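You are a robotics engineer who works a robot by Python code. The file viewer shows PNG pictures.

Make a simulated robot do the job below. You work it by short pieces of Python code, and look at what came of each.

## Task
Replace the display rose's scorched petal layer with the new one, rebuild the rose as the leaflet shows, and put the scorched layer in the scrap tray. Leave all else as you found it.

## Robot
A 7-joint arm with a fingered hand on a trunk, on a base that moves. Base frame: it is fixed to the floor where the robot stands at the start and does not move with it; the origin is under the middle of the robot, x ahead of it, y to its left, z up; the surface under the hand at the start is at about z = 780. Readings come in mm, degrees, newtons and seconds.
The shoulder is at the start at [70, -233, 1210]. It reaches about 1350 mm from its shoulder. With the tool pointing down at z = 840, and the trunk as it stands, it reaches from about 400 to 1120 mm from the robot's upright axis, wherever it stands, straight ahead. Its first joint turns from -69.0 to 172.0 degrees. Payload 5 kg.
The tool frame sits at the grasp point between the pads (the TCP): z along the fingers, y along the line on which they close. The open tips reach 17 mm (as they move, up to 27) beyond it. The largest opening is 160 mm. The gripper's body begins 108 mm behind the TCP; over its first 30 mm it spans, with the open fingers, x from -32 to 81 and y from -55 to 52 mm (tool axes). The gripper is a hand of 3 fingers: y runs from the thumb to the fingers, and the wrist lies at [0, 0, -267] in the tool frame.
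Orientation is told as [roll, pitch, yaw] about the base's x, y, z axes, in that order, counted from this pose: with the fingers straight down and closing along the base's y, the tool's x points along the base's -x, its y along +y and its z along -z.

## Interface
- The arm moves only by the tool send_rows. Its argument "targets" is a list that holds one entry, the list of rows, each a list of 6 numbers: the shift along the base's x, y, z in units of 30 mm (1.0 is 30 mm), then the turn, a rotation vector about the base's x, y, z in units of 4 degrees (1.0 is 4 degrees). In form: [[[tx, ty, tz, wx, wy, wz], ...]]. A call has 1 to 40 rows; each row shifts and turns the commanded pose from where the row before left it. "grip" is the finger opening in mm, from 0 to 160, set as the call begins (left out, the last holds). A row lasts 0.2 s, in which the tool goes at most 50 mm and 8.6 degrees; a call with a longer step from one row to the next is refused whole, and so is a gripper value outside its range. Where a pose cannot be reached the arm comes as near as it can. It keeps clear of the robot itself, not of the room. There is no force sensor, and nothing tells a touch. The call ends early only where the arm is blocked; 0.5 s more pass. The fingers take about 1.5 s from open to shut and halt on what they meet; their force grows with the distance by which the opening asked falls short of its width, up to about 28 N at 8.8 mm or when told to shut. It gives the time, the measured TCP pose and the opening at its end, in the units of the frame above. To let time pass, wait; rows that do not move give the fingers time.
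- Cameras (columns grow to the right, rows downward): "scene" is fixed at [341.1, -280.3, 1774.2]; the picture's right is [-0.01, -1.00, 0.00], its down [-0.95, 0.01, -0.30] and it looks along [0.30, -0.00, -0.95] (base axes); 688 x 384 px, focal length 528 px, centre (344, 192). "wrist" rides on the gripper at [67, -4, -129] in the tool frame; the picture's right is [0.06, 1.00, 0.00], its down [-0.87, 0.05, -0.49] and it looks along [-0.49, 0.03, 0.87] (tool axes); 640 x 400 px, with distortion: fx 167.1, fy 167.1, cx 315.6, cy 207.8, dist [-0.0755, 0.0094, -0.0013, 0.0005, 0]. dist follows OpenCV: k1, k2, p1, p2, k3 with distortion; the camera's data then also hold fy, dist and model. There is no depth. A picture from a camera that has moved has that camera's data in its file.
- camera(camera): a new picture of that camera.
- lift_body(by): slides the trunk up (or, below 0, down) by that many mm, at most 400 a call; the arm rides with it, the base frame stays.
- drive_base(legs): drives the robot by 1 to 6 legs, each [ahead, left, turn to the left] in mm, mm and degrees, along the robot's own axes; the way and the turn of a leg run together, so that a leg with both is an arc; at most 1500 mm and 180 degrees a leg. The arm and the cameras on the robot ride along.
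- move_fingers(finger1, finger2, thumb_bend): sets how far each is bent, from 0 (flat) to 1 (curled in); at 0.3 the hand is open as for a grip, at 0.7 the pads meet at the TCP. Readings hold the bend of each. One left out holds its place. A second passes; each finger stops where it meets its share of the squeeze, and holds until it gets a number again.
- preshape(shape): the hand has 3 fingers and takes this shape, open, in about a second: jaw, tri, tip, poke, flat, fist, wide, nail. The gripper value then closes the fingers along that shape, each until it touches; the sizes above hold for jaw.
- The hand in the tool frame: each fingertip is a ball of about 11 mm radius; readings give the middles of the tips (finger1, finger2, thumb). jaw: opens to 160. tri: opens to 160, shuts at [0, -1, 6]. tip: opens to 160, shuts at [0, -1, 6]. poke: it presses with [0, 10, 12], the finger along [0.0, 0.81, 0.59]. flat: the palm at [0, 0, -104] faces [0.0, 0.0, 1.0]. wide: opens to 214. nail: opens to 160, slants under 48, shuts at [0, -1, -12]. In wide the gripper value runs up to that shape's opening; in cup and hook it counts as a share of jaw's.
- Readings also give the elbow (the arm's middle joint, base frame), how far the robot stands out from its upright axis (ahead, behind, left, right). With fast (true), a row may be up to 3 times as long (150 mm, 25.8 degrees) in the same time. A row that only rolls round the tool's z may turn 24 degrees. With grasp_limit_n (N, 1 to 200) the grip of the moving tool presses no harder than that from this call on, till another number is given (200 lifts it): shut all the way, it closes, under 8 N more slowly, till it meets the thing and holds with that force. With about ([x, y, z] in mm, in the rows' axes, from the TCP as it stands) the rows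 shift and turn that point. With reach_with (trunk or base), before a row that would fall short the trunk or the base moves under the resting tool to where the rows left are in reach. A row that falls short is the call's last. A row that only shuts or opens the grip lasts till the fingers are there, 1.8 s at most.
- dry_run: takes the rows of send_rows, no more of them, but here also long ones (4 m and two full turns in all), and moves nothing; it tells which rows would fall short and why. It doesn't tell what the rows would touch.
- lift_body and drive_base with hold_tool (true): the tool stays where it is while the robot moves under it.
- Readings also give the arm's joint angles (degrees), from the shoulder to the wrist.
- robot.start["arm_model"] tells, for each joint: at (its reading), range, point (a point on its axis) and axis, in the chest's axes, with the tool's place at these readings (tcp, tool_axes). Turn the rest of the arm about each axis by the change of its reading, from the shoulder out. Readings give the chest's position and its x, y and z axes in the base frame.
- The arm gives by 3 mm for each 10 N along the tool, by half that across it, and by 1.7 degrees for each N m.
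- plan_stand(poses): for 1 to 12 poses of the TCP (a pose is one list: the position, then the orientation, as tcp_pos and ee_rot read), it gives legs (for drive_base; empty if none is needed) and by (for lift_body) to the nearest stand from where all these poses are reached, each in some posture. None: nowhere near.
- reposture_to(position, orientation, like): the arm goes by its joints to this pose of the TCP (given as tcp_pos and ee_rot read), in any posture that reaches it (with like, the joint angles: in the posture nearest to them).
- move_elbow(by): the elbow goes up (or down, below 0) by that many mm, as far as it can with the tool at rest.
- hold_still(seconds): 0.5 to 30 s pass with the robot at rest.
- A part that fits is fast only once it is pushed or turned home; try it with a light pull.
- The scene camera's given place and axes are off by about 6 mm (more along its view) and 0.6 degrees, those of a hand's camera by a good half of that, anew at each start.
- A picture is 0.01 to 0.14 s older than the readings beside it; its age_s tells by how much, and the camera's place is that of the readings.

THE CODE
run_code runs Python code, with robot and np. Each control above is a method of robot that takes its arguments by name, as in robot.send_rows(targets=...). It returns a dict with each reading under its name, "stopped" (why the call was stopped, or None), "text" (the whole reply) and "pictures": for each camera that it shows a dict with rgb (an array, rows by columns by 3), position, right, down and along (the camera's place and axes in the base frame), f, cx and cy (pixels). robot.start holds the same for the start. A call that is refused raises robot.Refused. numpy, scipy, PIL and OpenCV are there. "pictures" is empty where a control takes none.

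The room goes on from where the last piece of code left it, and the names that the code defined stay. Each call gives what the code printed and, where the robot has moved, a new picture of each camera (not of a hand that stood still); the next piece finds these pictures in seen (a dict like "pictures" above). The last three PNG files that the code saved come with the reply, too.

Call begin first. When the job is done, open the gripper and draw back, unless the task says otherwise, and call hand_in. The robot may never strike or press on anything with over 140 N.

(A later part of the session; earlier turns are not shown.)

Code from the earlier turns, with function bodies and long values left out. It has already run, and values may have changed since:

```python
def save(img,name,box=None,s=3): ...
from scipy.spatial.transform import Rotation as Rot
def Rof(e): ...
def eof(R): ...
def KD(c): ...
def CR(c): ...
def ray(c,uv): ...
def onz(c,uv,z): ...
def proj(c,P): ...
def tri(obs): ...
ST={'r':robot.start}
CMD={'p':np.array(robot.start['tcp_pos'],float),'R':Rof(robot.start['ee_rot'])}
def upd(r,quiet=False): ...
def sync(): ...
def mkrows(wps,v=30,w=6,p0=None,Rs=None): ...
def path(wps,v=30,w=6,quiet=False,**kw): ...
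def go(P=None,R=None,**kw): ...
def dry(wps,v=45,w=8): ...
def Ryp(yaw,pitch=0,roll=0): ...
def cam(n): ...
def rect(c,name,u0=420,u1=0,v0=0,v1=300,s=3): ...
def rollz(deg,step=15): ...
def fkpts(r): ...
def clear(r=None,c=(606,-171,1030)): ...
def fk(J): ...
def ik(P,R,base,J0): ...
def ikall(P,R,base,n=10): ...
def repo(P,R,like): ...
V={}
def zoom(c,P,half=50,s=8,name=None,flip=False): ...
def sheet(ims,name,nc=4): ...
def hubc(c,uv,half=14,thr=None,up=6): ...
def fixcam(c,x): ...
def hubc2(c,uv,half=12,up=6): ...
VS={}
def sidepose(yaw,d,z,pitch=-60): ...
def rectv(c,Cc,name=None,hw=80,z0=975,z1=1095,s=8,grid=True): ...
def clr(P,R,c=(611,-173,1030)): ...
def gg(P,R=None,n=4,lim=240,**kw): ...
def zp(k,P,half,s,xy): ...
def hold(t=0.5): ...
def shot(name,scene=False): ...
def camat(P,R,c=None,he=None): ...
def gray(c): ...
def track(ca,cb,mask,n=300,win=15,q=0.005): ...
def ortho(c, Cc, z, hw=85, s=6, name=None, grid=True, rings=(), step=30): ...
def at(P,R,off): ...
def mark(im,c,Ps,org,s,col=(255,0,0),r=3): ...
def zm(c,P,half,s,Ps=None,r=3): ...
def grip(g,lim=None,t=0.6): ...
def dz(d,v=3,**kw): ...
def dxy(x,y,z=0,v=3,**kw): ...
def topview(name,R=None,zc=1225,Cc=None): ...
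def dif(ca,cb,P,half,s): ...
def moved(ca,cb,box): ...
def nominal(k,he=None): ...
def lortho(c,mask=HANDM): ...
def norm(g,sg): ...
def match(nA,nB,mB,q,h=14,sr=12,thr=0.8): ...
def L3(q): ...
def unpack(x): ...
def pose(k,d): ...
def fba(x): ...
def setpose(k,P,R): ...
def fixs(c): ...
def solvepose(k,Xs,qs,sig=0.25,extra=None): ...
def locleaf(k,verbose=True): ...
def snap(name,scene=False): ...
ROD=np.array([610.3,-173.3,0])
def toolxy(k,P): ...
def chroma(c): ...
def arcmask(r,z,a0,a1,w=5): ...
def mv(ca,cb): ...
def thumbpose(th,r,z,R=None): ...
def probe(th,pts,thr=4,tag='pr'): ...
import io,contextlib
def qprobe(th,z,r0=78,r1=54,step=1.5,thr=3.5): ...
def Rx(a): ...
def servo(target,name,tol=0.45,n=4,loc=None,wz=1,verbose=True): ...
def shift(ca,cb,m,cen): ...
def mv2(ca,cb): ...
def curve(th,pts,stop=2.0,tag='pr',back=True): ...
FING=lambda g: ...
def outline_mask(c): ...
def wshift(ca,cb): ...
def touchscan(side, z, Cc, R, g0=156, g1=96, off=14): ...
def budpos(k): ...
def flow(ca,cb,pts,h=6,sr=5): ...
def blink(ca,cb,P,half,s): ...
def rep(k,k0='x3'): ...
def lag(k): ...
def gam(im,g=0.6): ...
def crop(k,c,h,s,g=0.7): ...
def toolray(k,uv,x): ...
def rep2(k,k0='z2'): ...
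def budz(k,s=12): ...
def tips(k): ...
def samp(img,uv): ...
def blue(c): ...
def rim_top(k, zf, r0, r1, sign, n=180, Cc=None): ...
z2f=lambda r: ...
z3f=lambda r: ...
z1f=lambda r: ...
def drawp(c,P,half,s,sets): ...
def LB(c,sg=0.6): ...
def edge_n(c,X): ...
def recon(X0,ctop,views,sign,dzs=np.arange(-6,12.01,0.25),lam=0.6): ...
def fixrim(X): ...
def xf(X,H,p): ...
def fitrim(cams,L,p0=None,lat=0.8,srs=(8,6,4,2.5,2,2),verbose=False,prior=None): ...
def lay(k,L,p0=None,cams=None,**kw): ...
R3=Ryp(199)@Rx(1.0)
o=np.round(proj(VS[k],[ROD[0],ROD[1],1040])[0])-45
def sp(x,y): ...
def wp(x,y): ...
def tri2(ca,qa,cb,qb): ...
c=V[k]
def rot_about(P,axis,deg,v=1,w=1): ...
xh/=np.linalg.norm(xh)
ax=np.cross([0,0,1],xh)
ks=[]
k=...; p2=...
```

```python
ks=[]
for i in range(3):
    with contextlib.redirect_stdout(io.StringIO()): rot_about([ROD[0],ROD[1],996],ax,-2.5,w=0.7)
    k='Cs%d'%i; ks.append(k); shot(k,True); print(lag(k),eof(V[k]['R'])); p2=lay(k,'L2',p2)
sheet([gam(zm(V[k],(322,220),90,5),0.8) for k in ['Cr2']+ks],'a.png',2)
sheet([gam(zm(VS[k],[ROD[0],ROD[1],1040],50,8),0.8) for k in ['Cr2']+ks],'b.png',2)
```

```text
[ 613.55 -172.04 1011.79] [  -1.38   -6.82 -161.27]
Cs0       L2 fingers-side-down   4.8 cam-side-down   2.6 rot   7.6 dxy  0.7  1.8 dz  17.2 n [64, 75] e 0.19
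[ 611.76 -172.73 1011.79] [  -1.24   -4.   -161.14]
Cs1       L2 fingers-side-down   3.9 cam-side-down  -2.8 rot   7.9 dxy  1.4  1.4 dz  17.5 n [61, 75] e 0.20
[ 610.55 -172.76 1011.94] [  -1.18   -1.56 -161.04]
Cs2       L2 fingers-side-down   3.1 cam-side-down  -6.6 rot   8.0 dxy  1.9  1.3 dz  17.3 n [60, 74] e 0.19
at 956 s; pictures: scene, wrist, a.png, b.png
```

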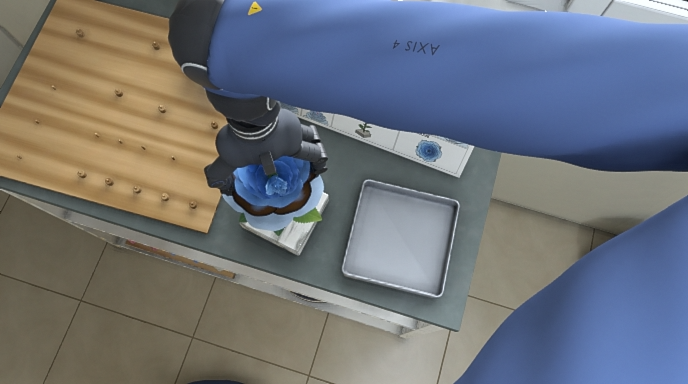

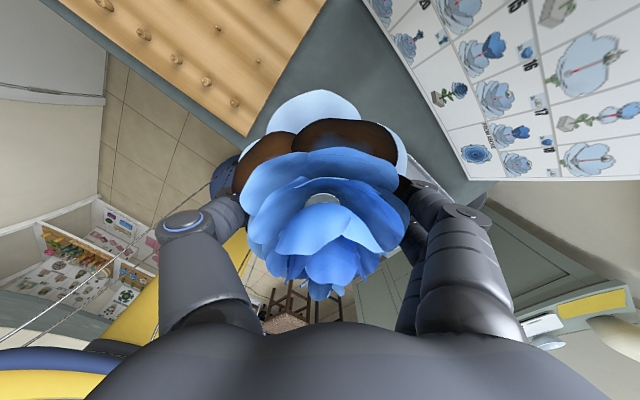

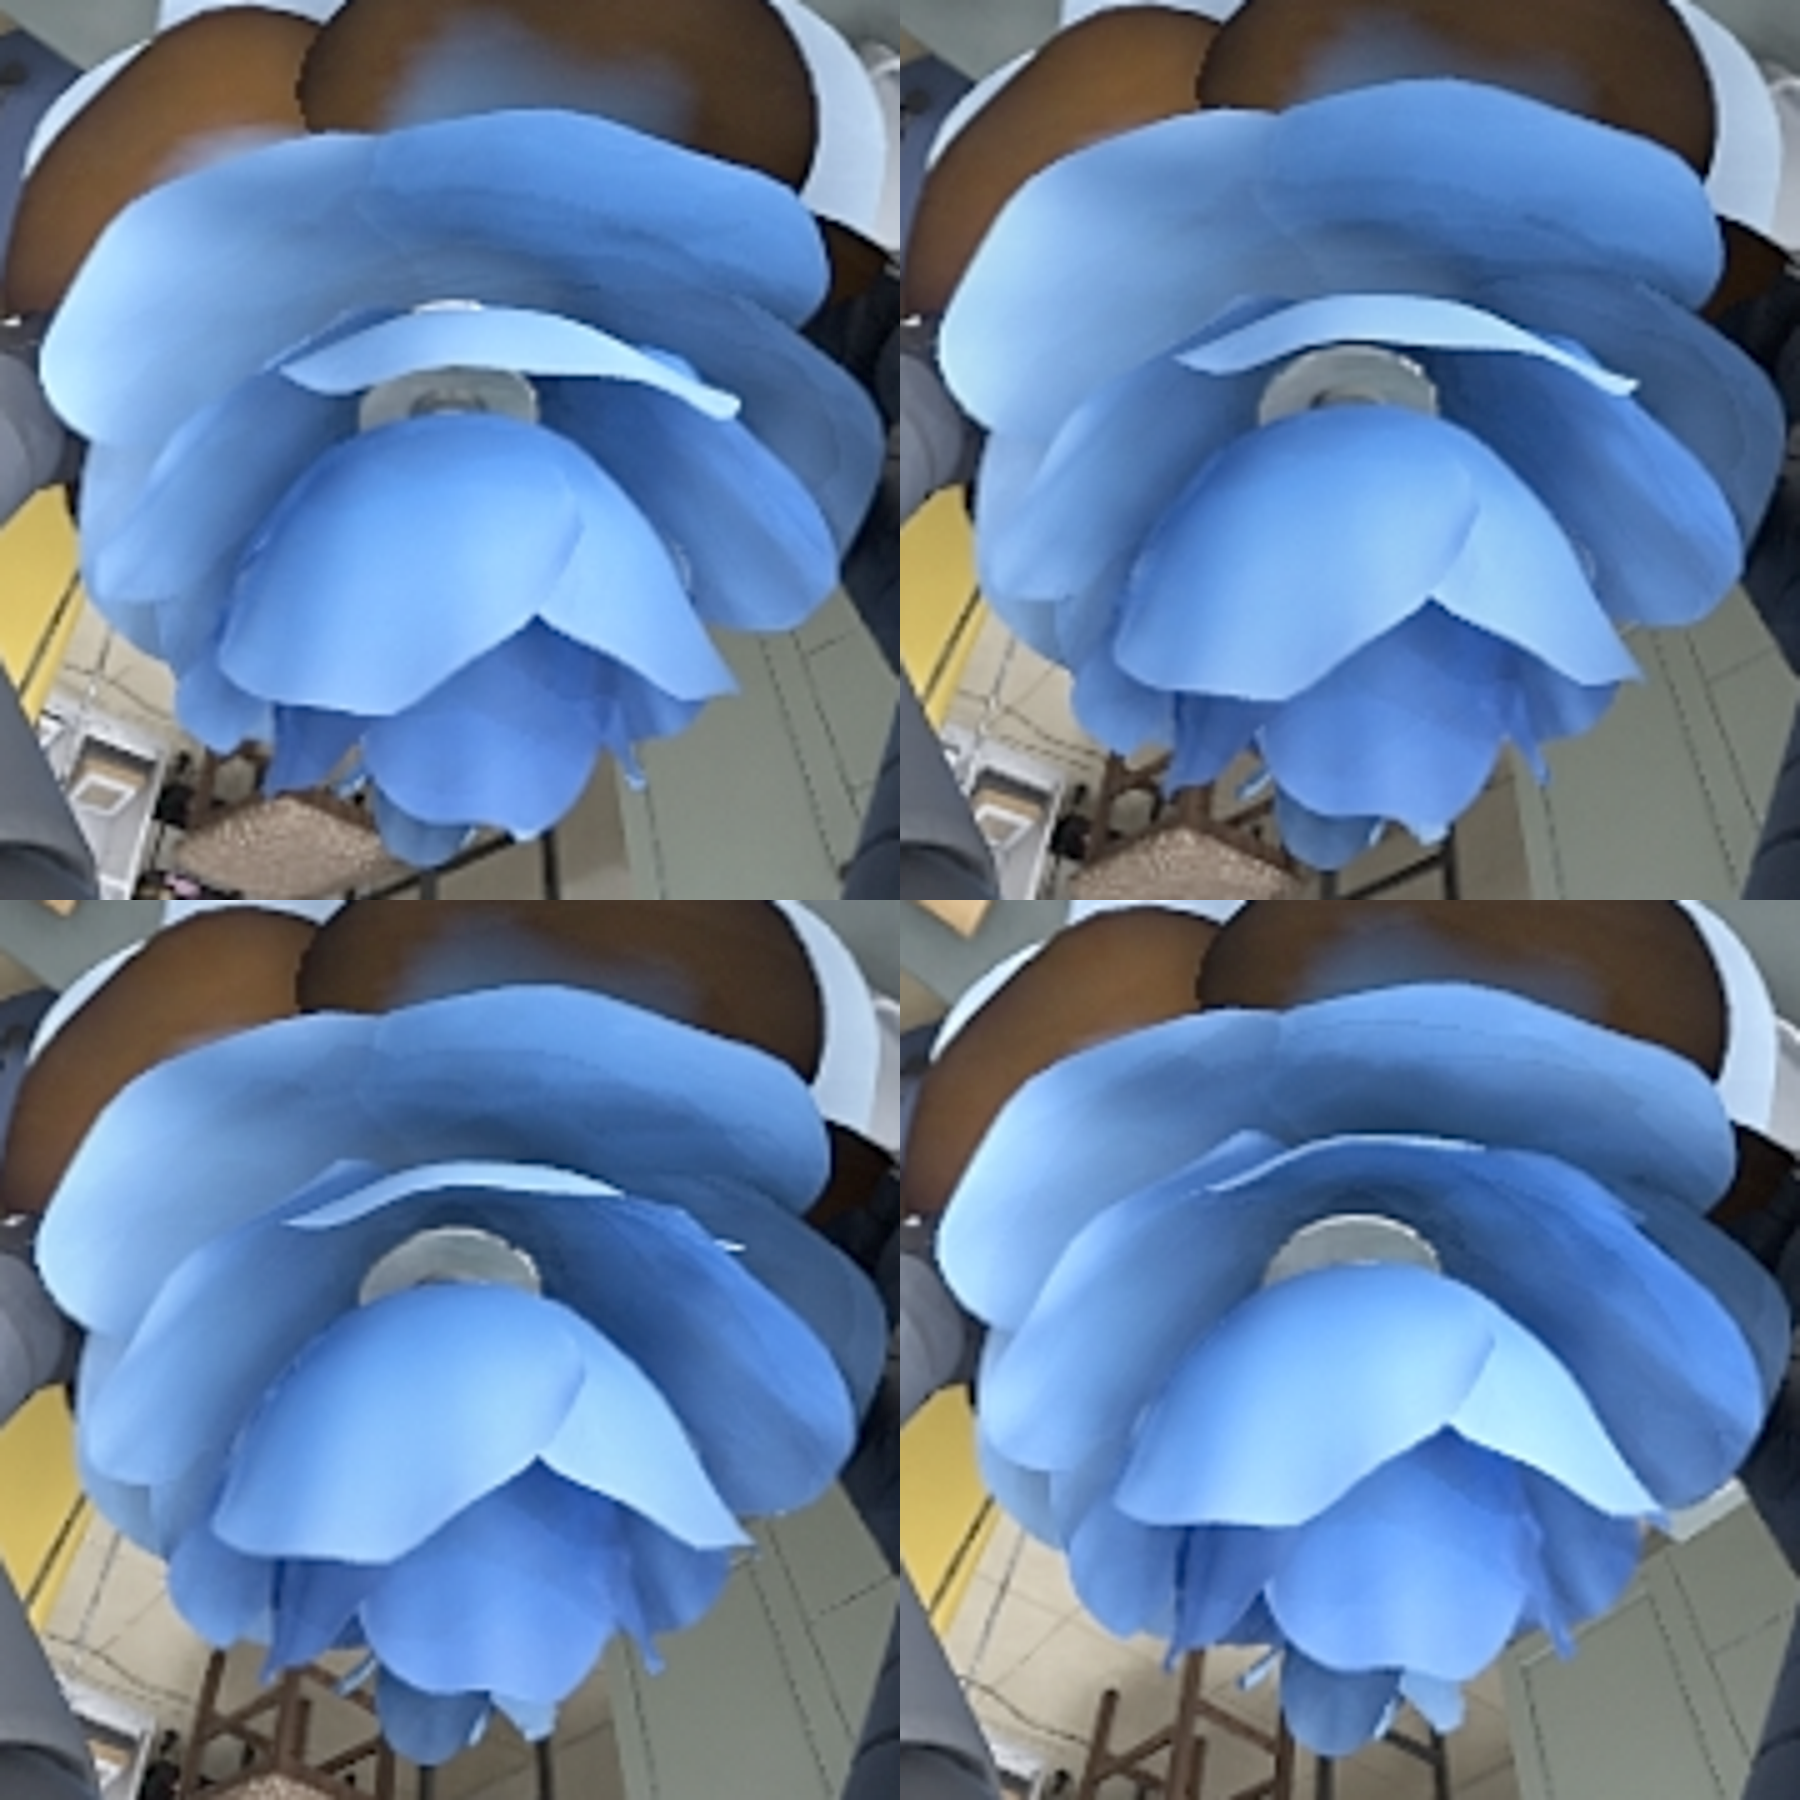

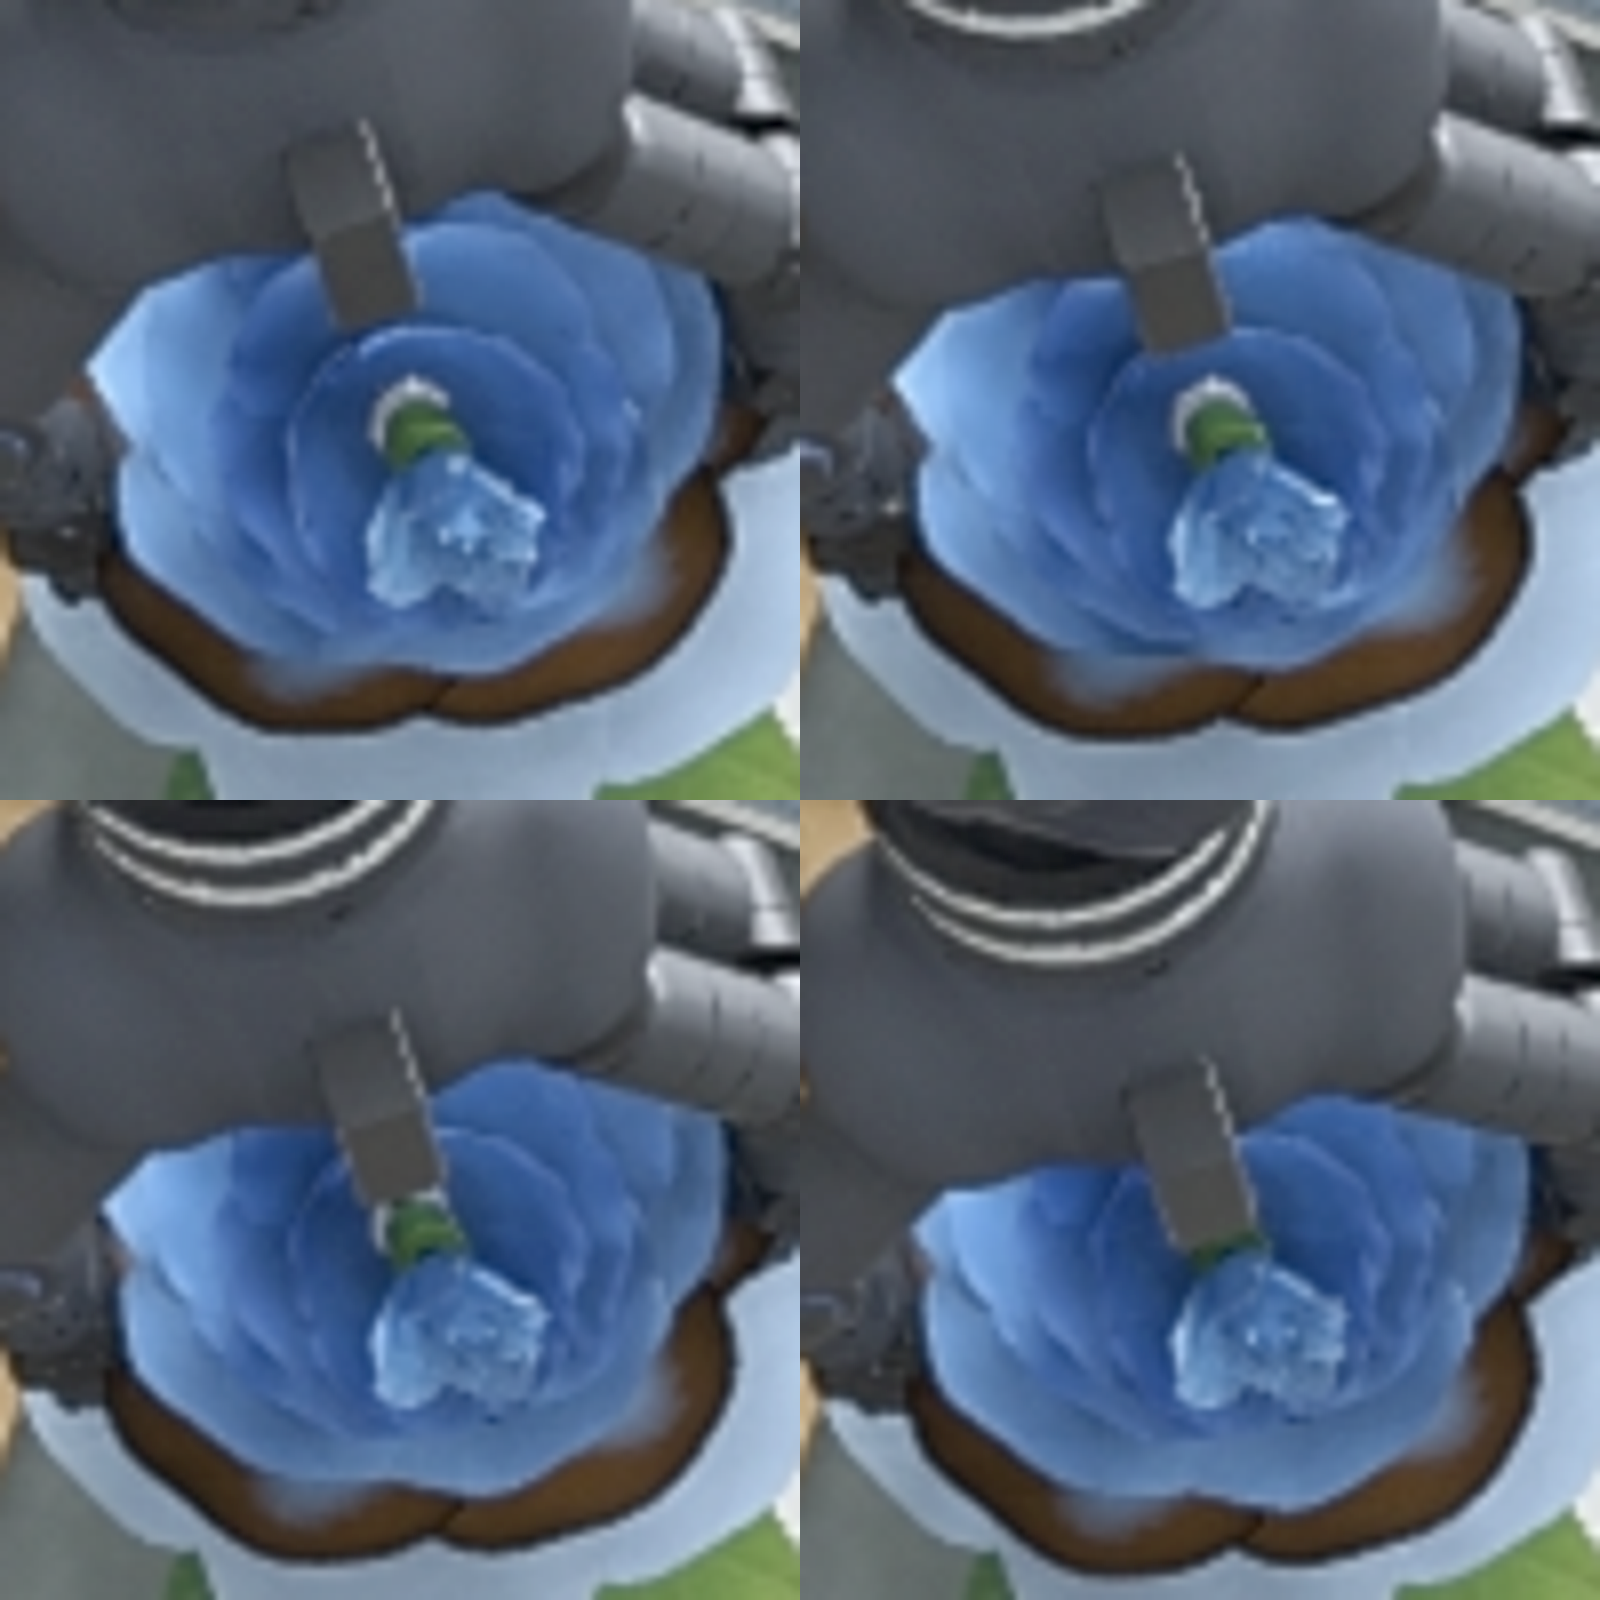

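```python
ks=[]
for i in range(3):
    with contextlib.redirect_stdout(io.StringIO()): dz(-2,0.7)
    k='Cd%d'%i; ks.append(k); shot(k,True); print(lag(k),eof(V[k]['R'])); p2=lay(k,'L2',p2)
sheet([gam(zm(V[k],(322,220),90,5),0.8) for k in ['Cs2']+ks],'a.png',2)
sheet([gam(zm(VS[k],[ROD[0],ROD[1],1040],50,8),0.8) for k in ['Cs2',k]],'b.png',2)
```

```text
[ 610.44 -173.23 1009.91] [  -1.25   -1.53 -161.01]
Cd0       L2 fingers-side-down   3.0 cam-side-down  -6.1 rot   7.8 dxy  1.4  0.9 dz  16.1 n [61, 74] e 0.20
[ 610.44 -173.48 1008.25] [  -1.29   -1.54 -161.03]
Cd1       L2 fingers-side-down   2.8 cam-side-down  -7.3 rot   7.8 dxy  2.2  1.0 dz  13.9 n [61, 74] e 0.19
[ 610.57 -173.36 1007.11] [  -1.19   -1.47 -161.03]
Cd2       L2 fingers-side-down   2.2 cam-side-down  -5.8 rot   7.8 dxy  1.4  0.4 dz  13.7 n [60, 74] e 0.19
at 961 s; pictures: scene, wrist, a.png, b.png
```

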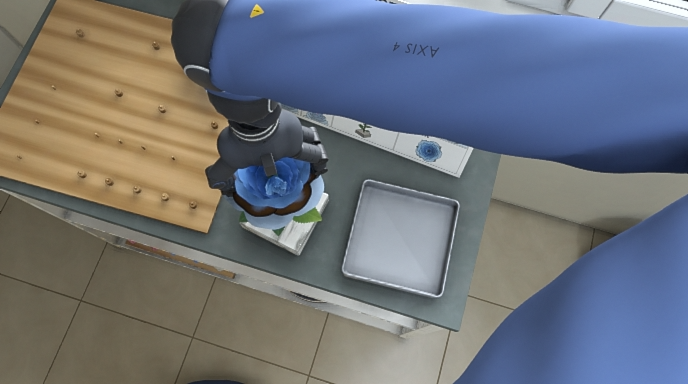

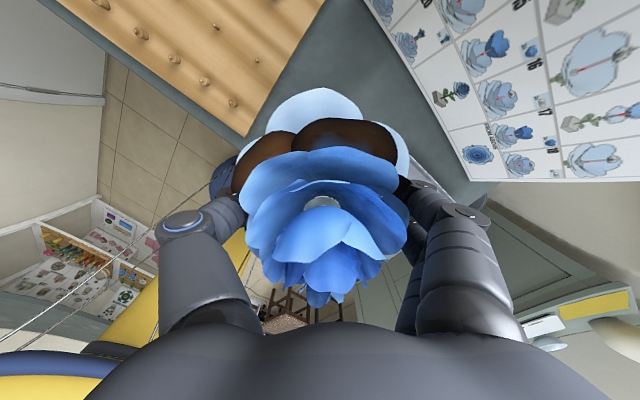

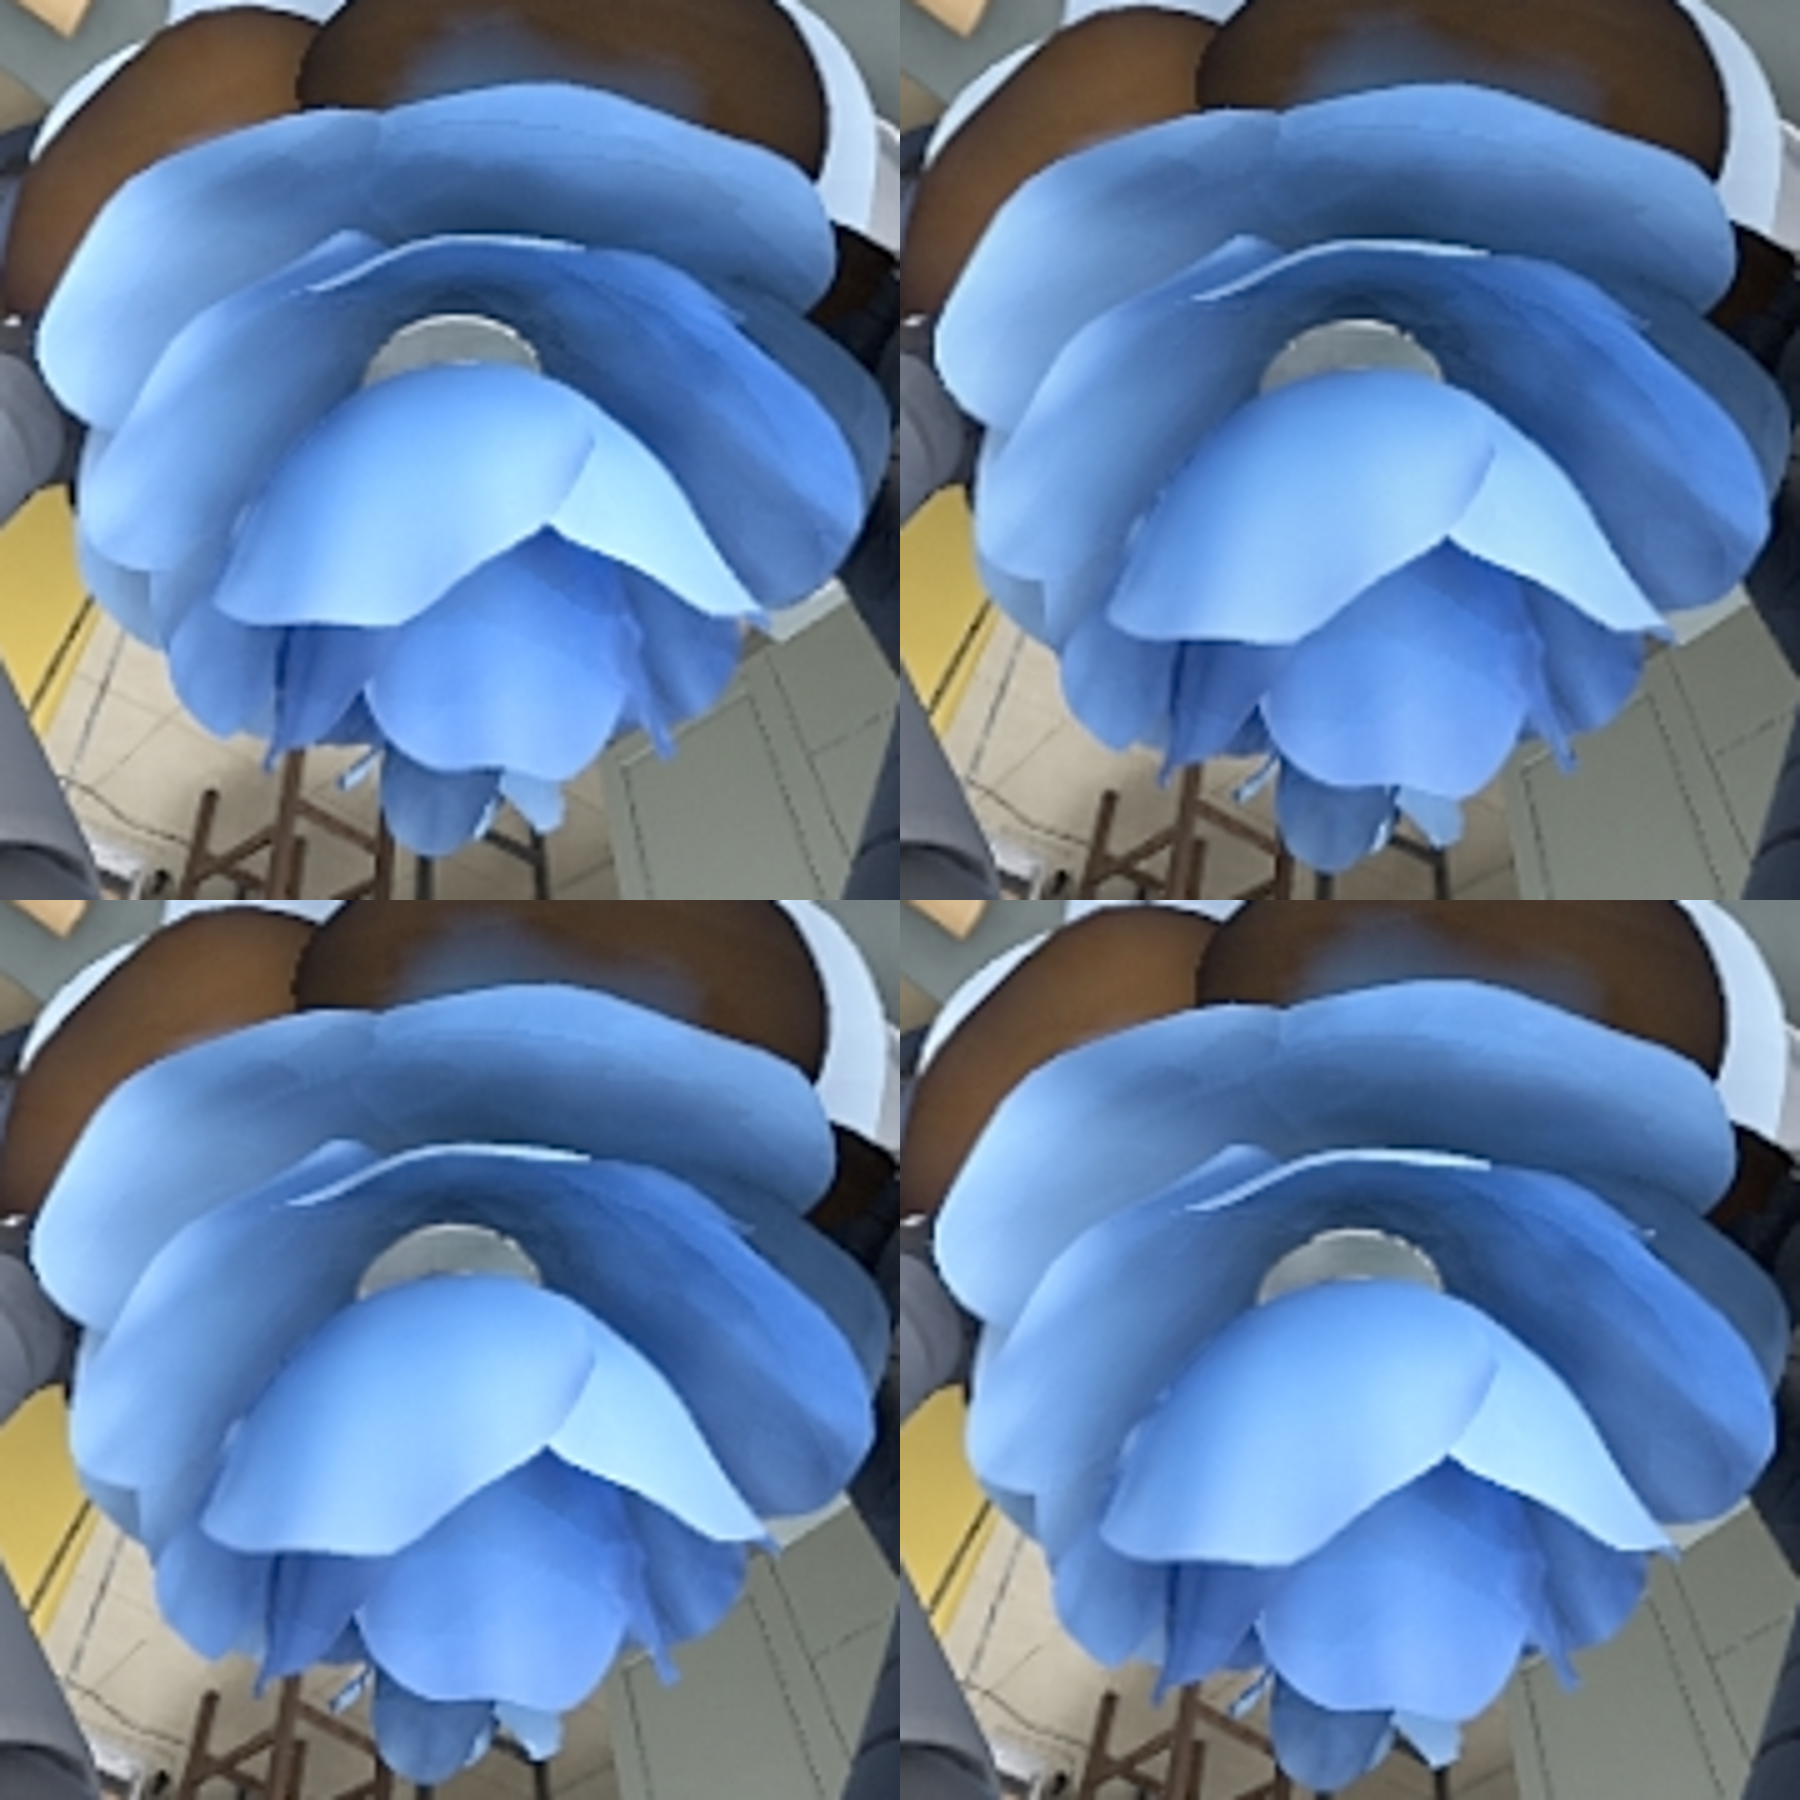

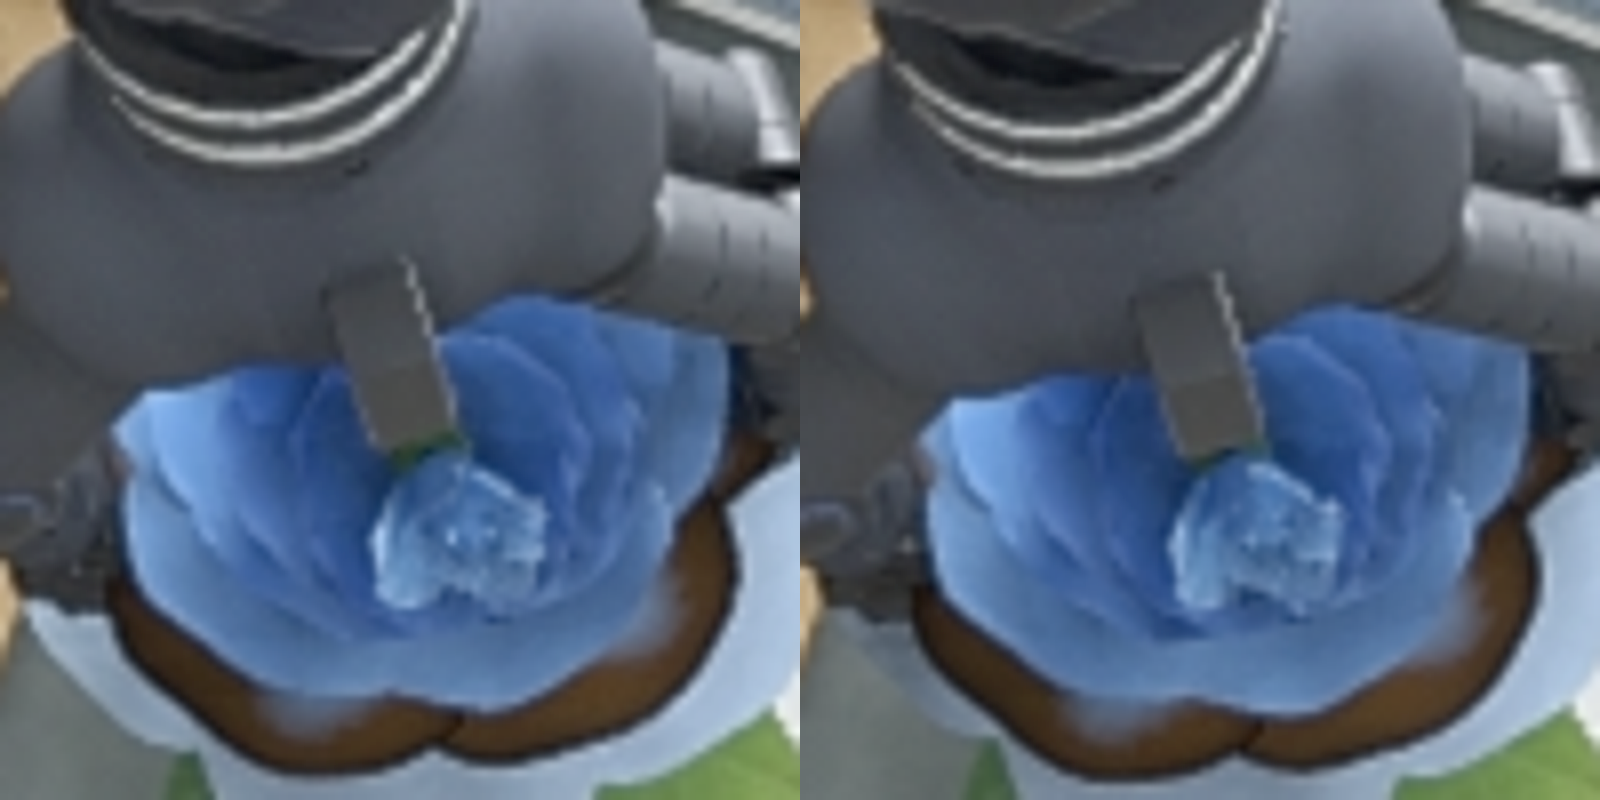

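```python
ks=[]
for g in (104,107.5,111):
    with contextlib.redirect_stdout(io.StringIO()): grip(g,14)
    k='Co%d'%g; ks.append(k); shot(k,True); print(lag(k),ST['r']['opening']); p2=lay(k,'L2',p2)
sheet([gam(zm(V[k],(322,220),90,5),0.8) for k in ['Cd2']+ks],'a.png',2)
sheet([gam(zm(VS[k],[ROD[0],ROD[1],1040],50,8),0.8) for k in ['Cd2',k]],'b.png',2)
```

```text
[ 610.53 -173.84 1007.35] 104.4
Co104     L2 fingers-side-down   2.9 cam-side-down  -6.4 rot   7.7 dxy  1.5  1.0 dz  13.0 n [61, 75] e 0.19
[ 610.57 -174.18 1007.18] 108.0
Co107     L2 fingers-side-down   2.7 cam-side-down  -7.3 rot   8.2 dxy  1.9  1.5 dz   6.9 n [66, 74] e 0.20
[ 610.36 -174.03 1006.93] 110.9
Co111     L2 fingers-side-down   0.8 cam-side-down  -8.0 rot   8.6 dxy  2.9  1.5 dz   1.4 n [70, 74] e 0.22
at 967 s; pictures: scene, wrist, a.png, b.png
```

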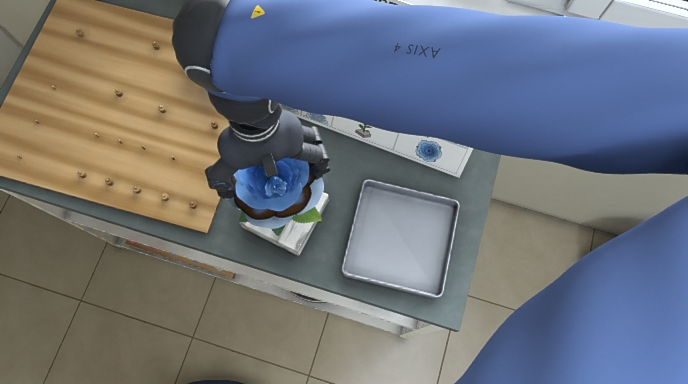

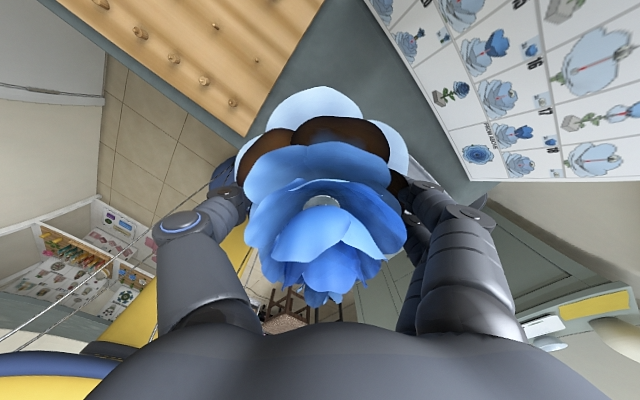

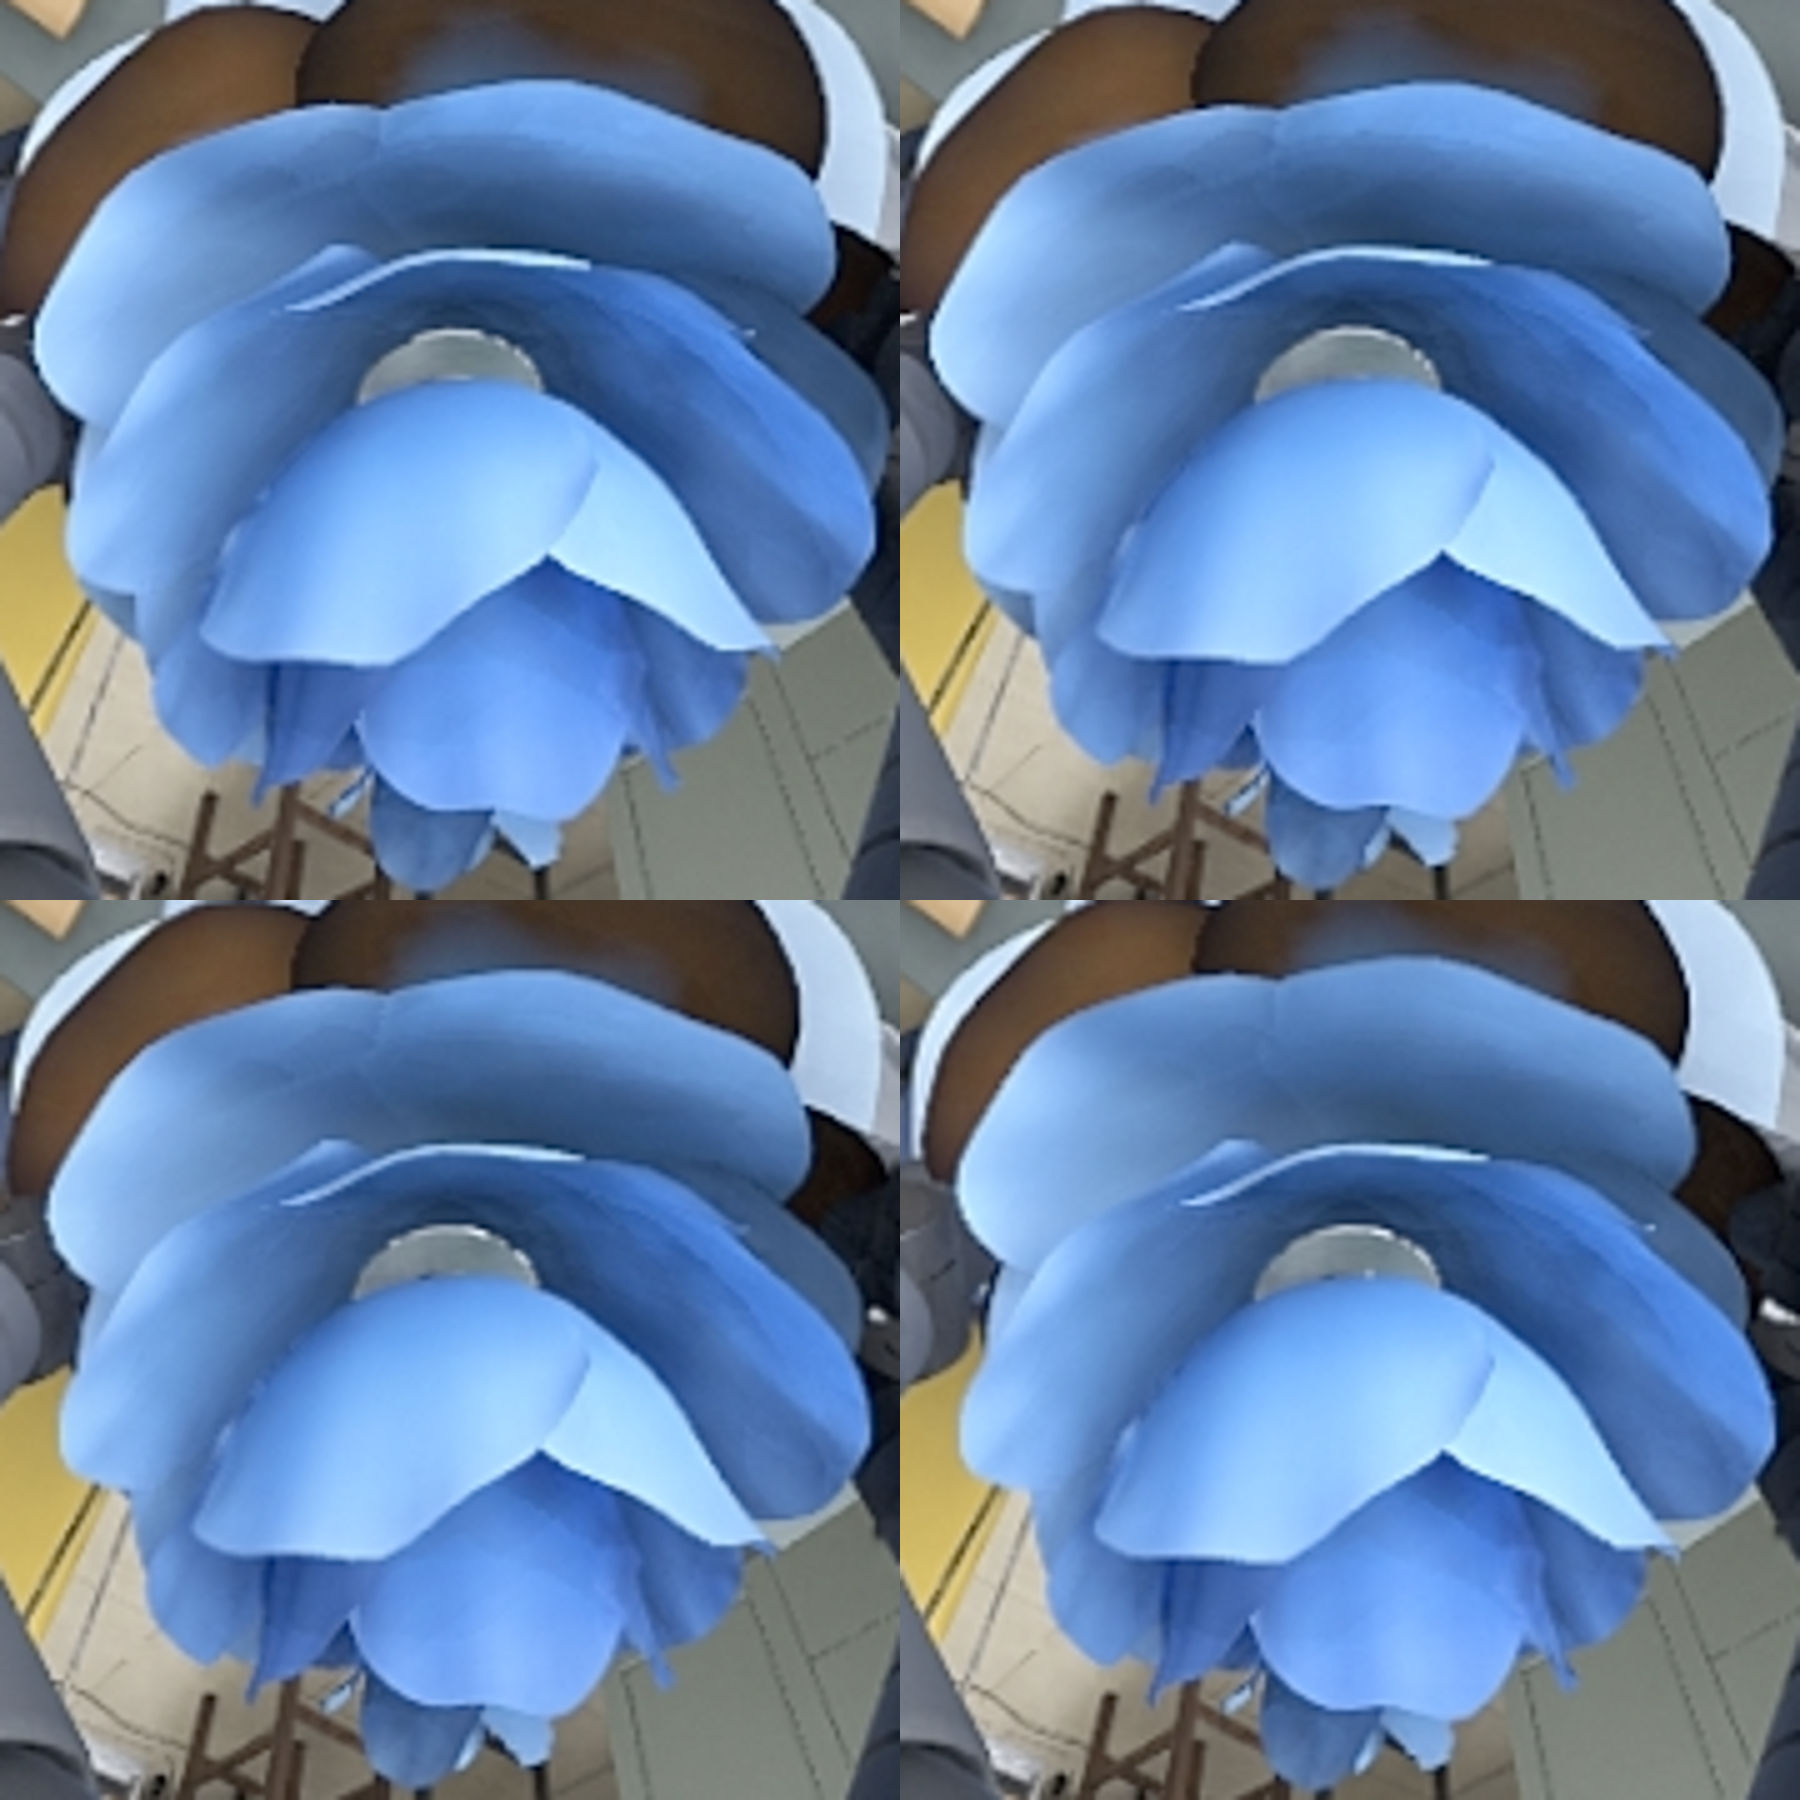

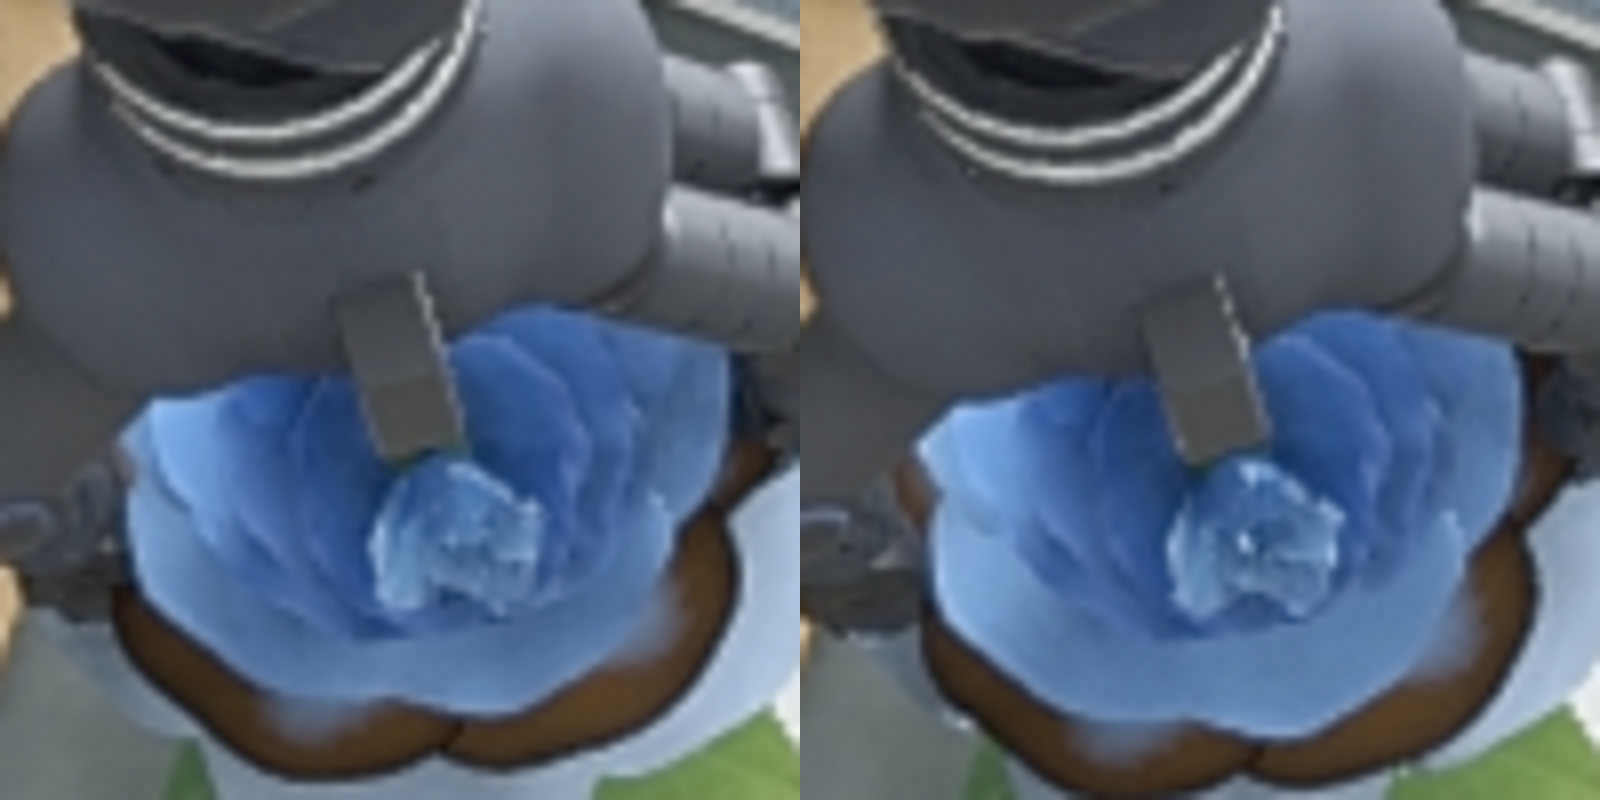

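```python
for g in (115,120,130,140):
    with contextlib.redirect_stdout(io.StringIO()): grip(g,14)
shot('Co140',True); print(lag('Co140')); p2=lay('Co140','L2',p2)
dz(25,3); shot('D0',True)
dz(85,8); shot('D1',True)
sheet([gam(zm(V[k],(322,200),90,5),0.8) for k in ['Co140','D0','D1']]+[gam(zm(VS['D1'],[ROD[0],ROD[1],1040],56,8),0.8)],'a.png',2)
```

```text
[ 609.84 -174.09 1005.19]
Co140     L2 fingers-side-down  -0.0 cam-side-down   0.6 rot   8.6 dxy -0.3  0.0 dz   0.1 n [72, 85] e 0.20
t 974.6 tcp [611.1, -177.2, 1030.7] rot [-1.0, -1.4, -160.9] open 140.0 stop None J [113.8, 48.5, -122.8, 124.6, -69.6, 6.2, -126.7]
  ERR [-3.57 -2.1   0.99]
t 977.8 tcp [611.0, -176.3, 1114.5] rot [-1.0, -1.4, -160.9] open 140.0 stop None J [120.9, 48.9, -120.3, 125.7, -73.8, 14.0, -126.0]
  ERR [-3.67 -1.2  -0.21]
at 978 s; pictures: scene, wrist, a.png
```

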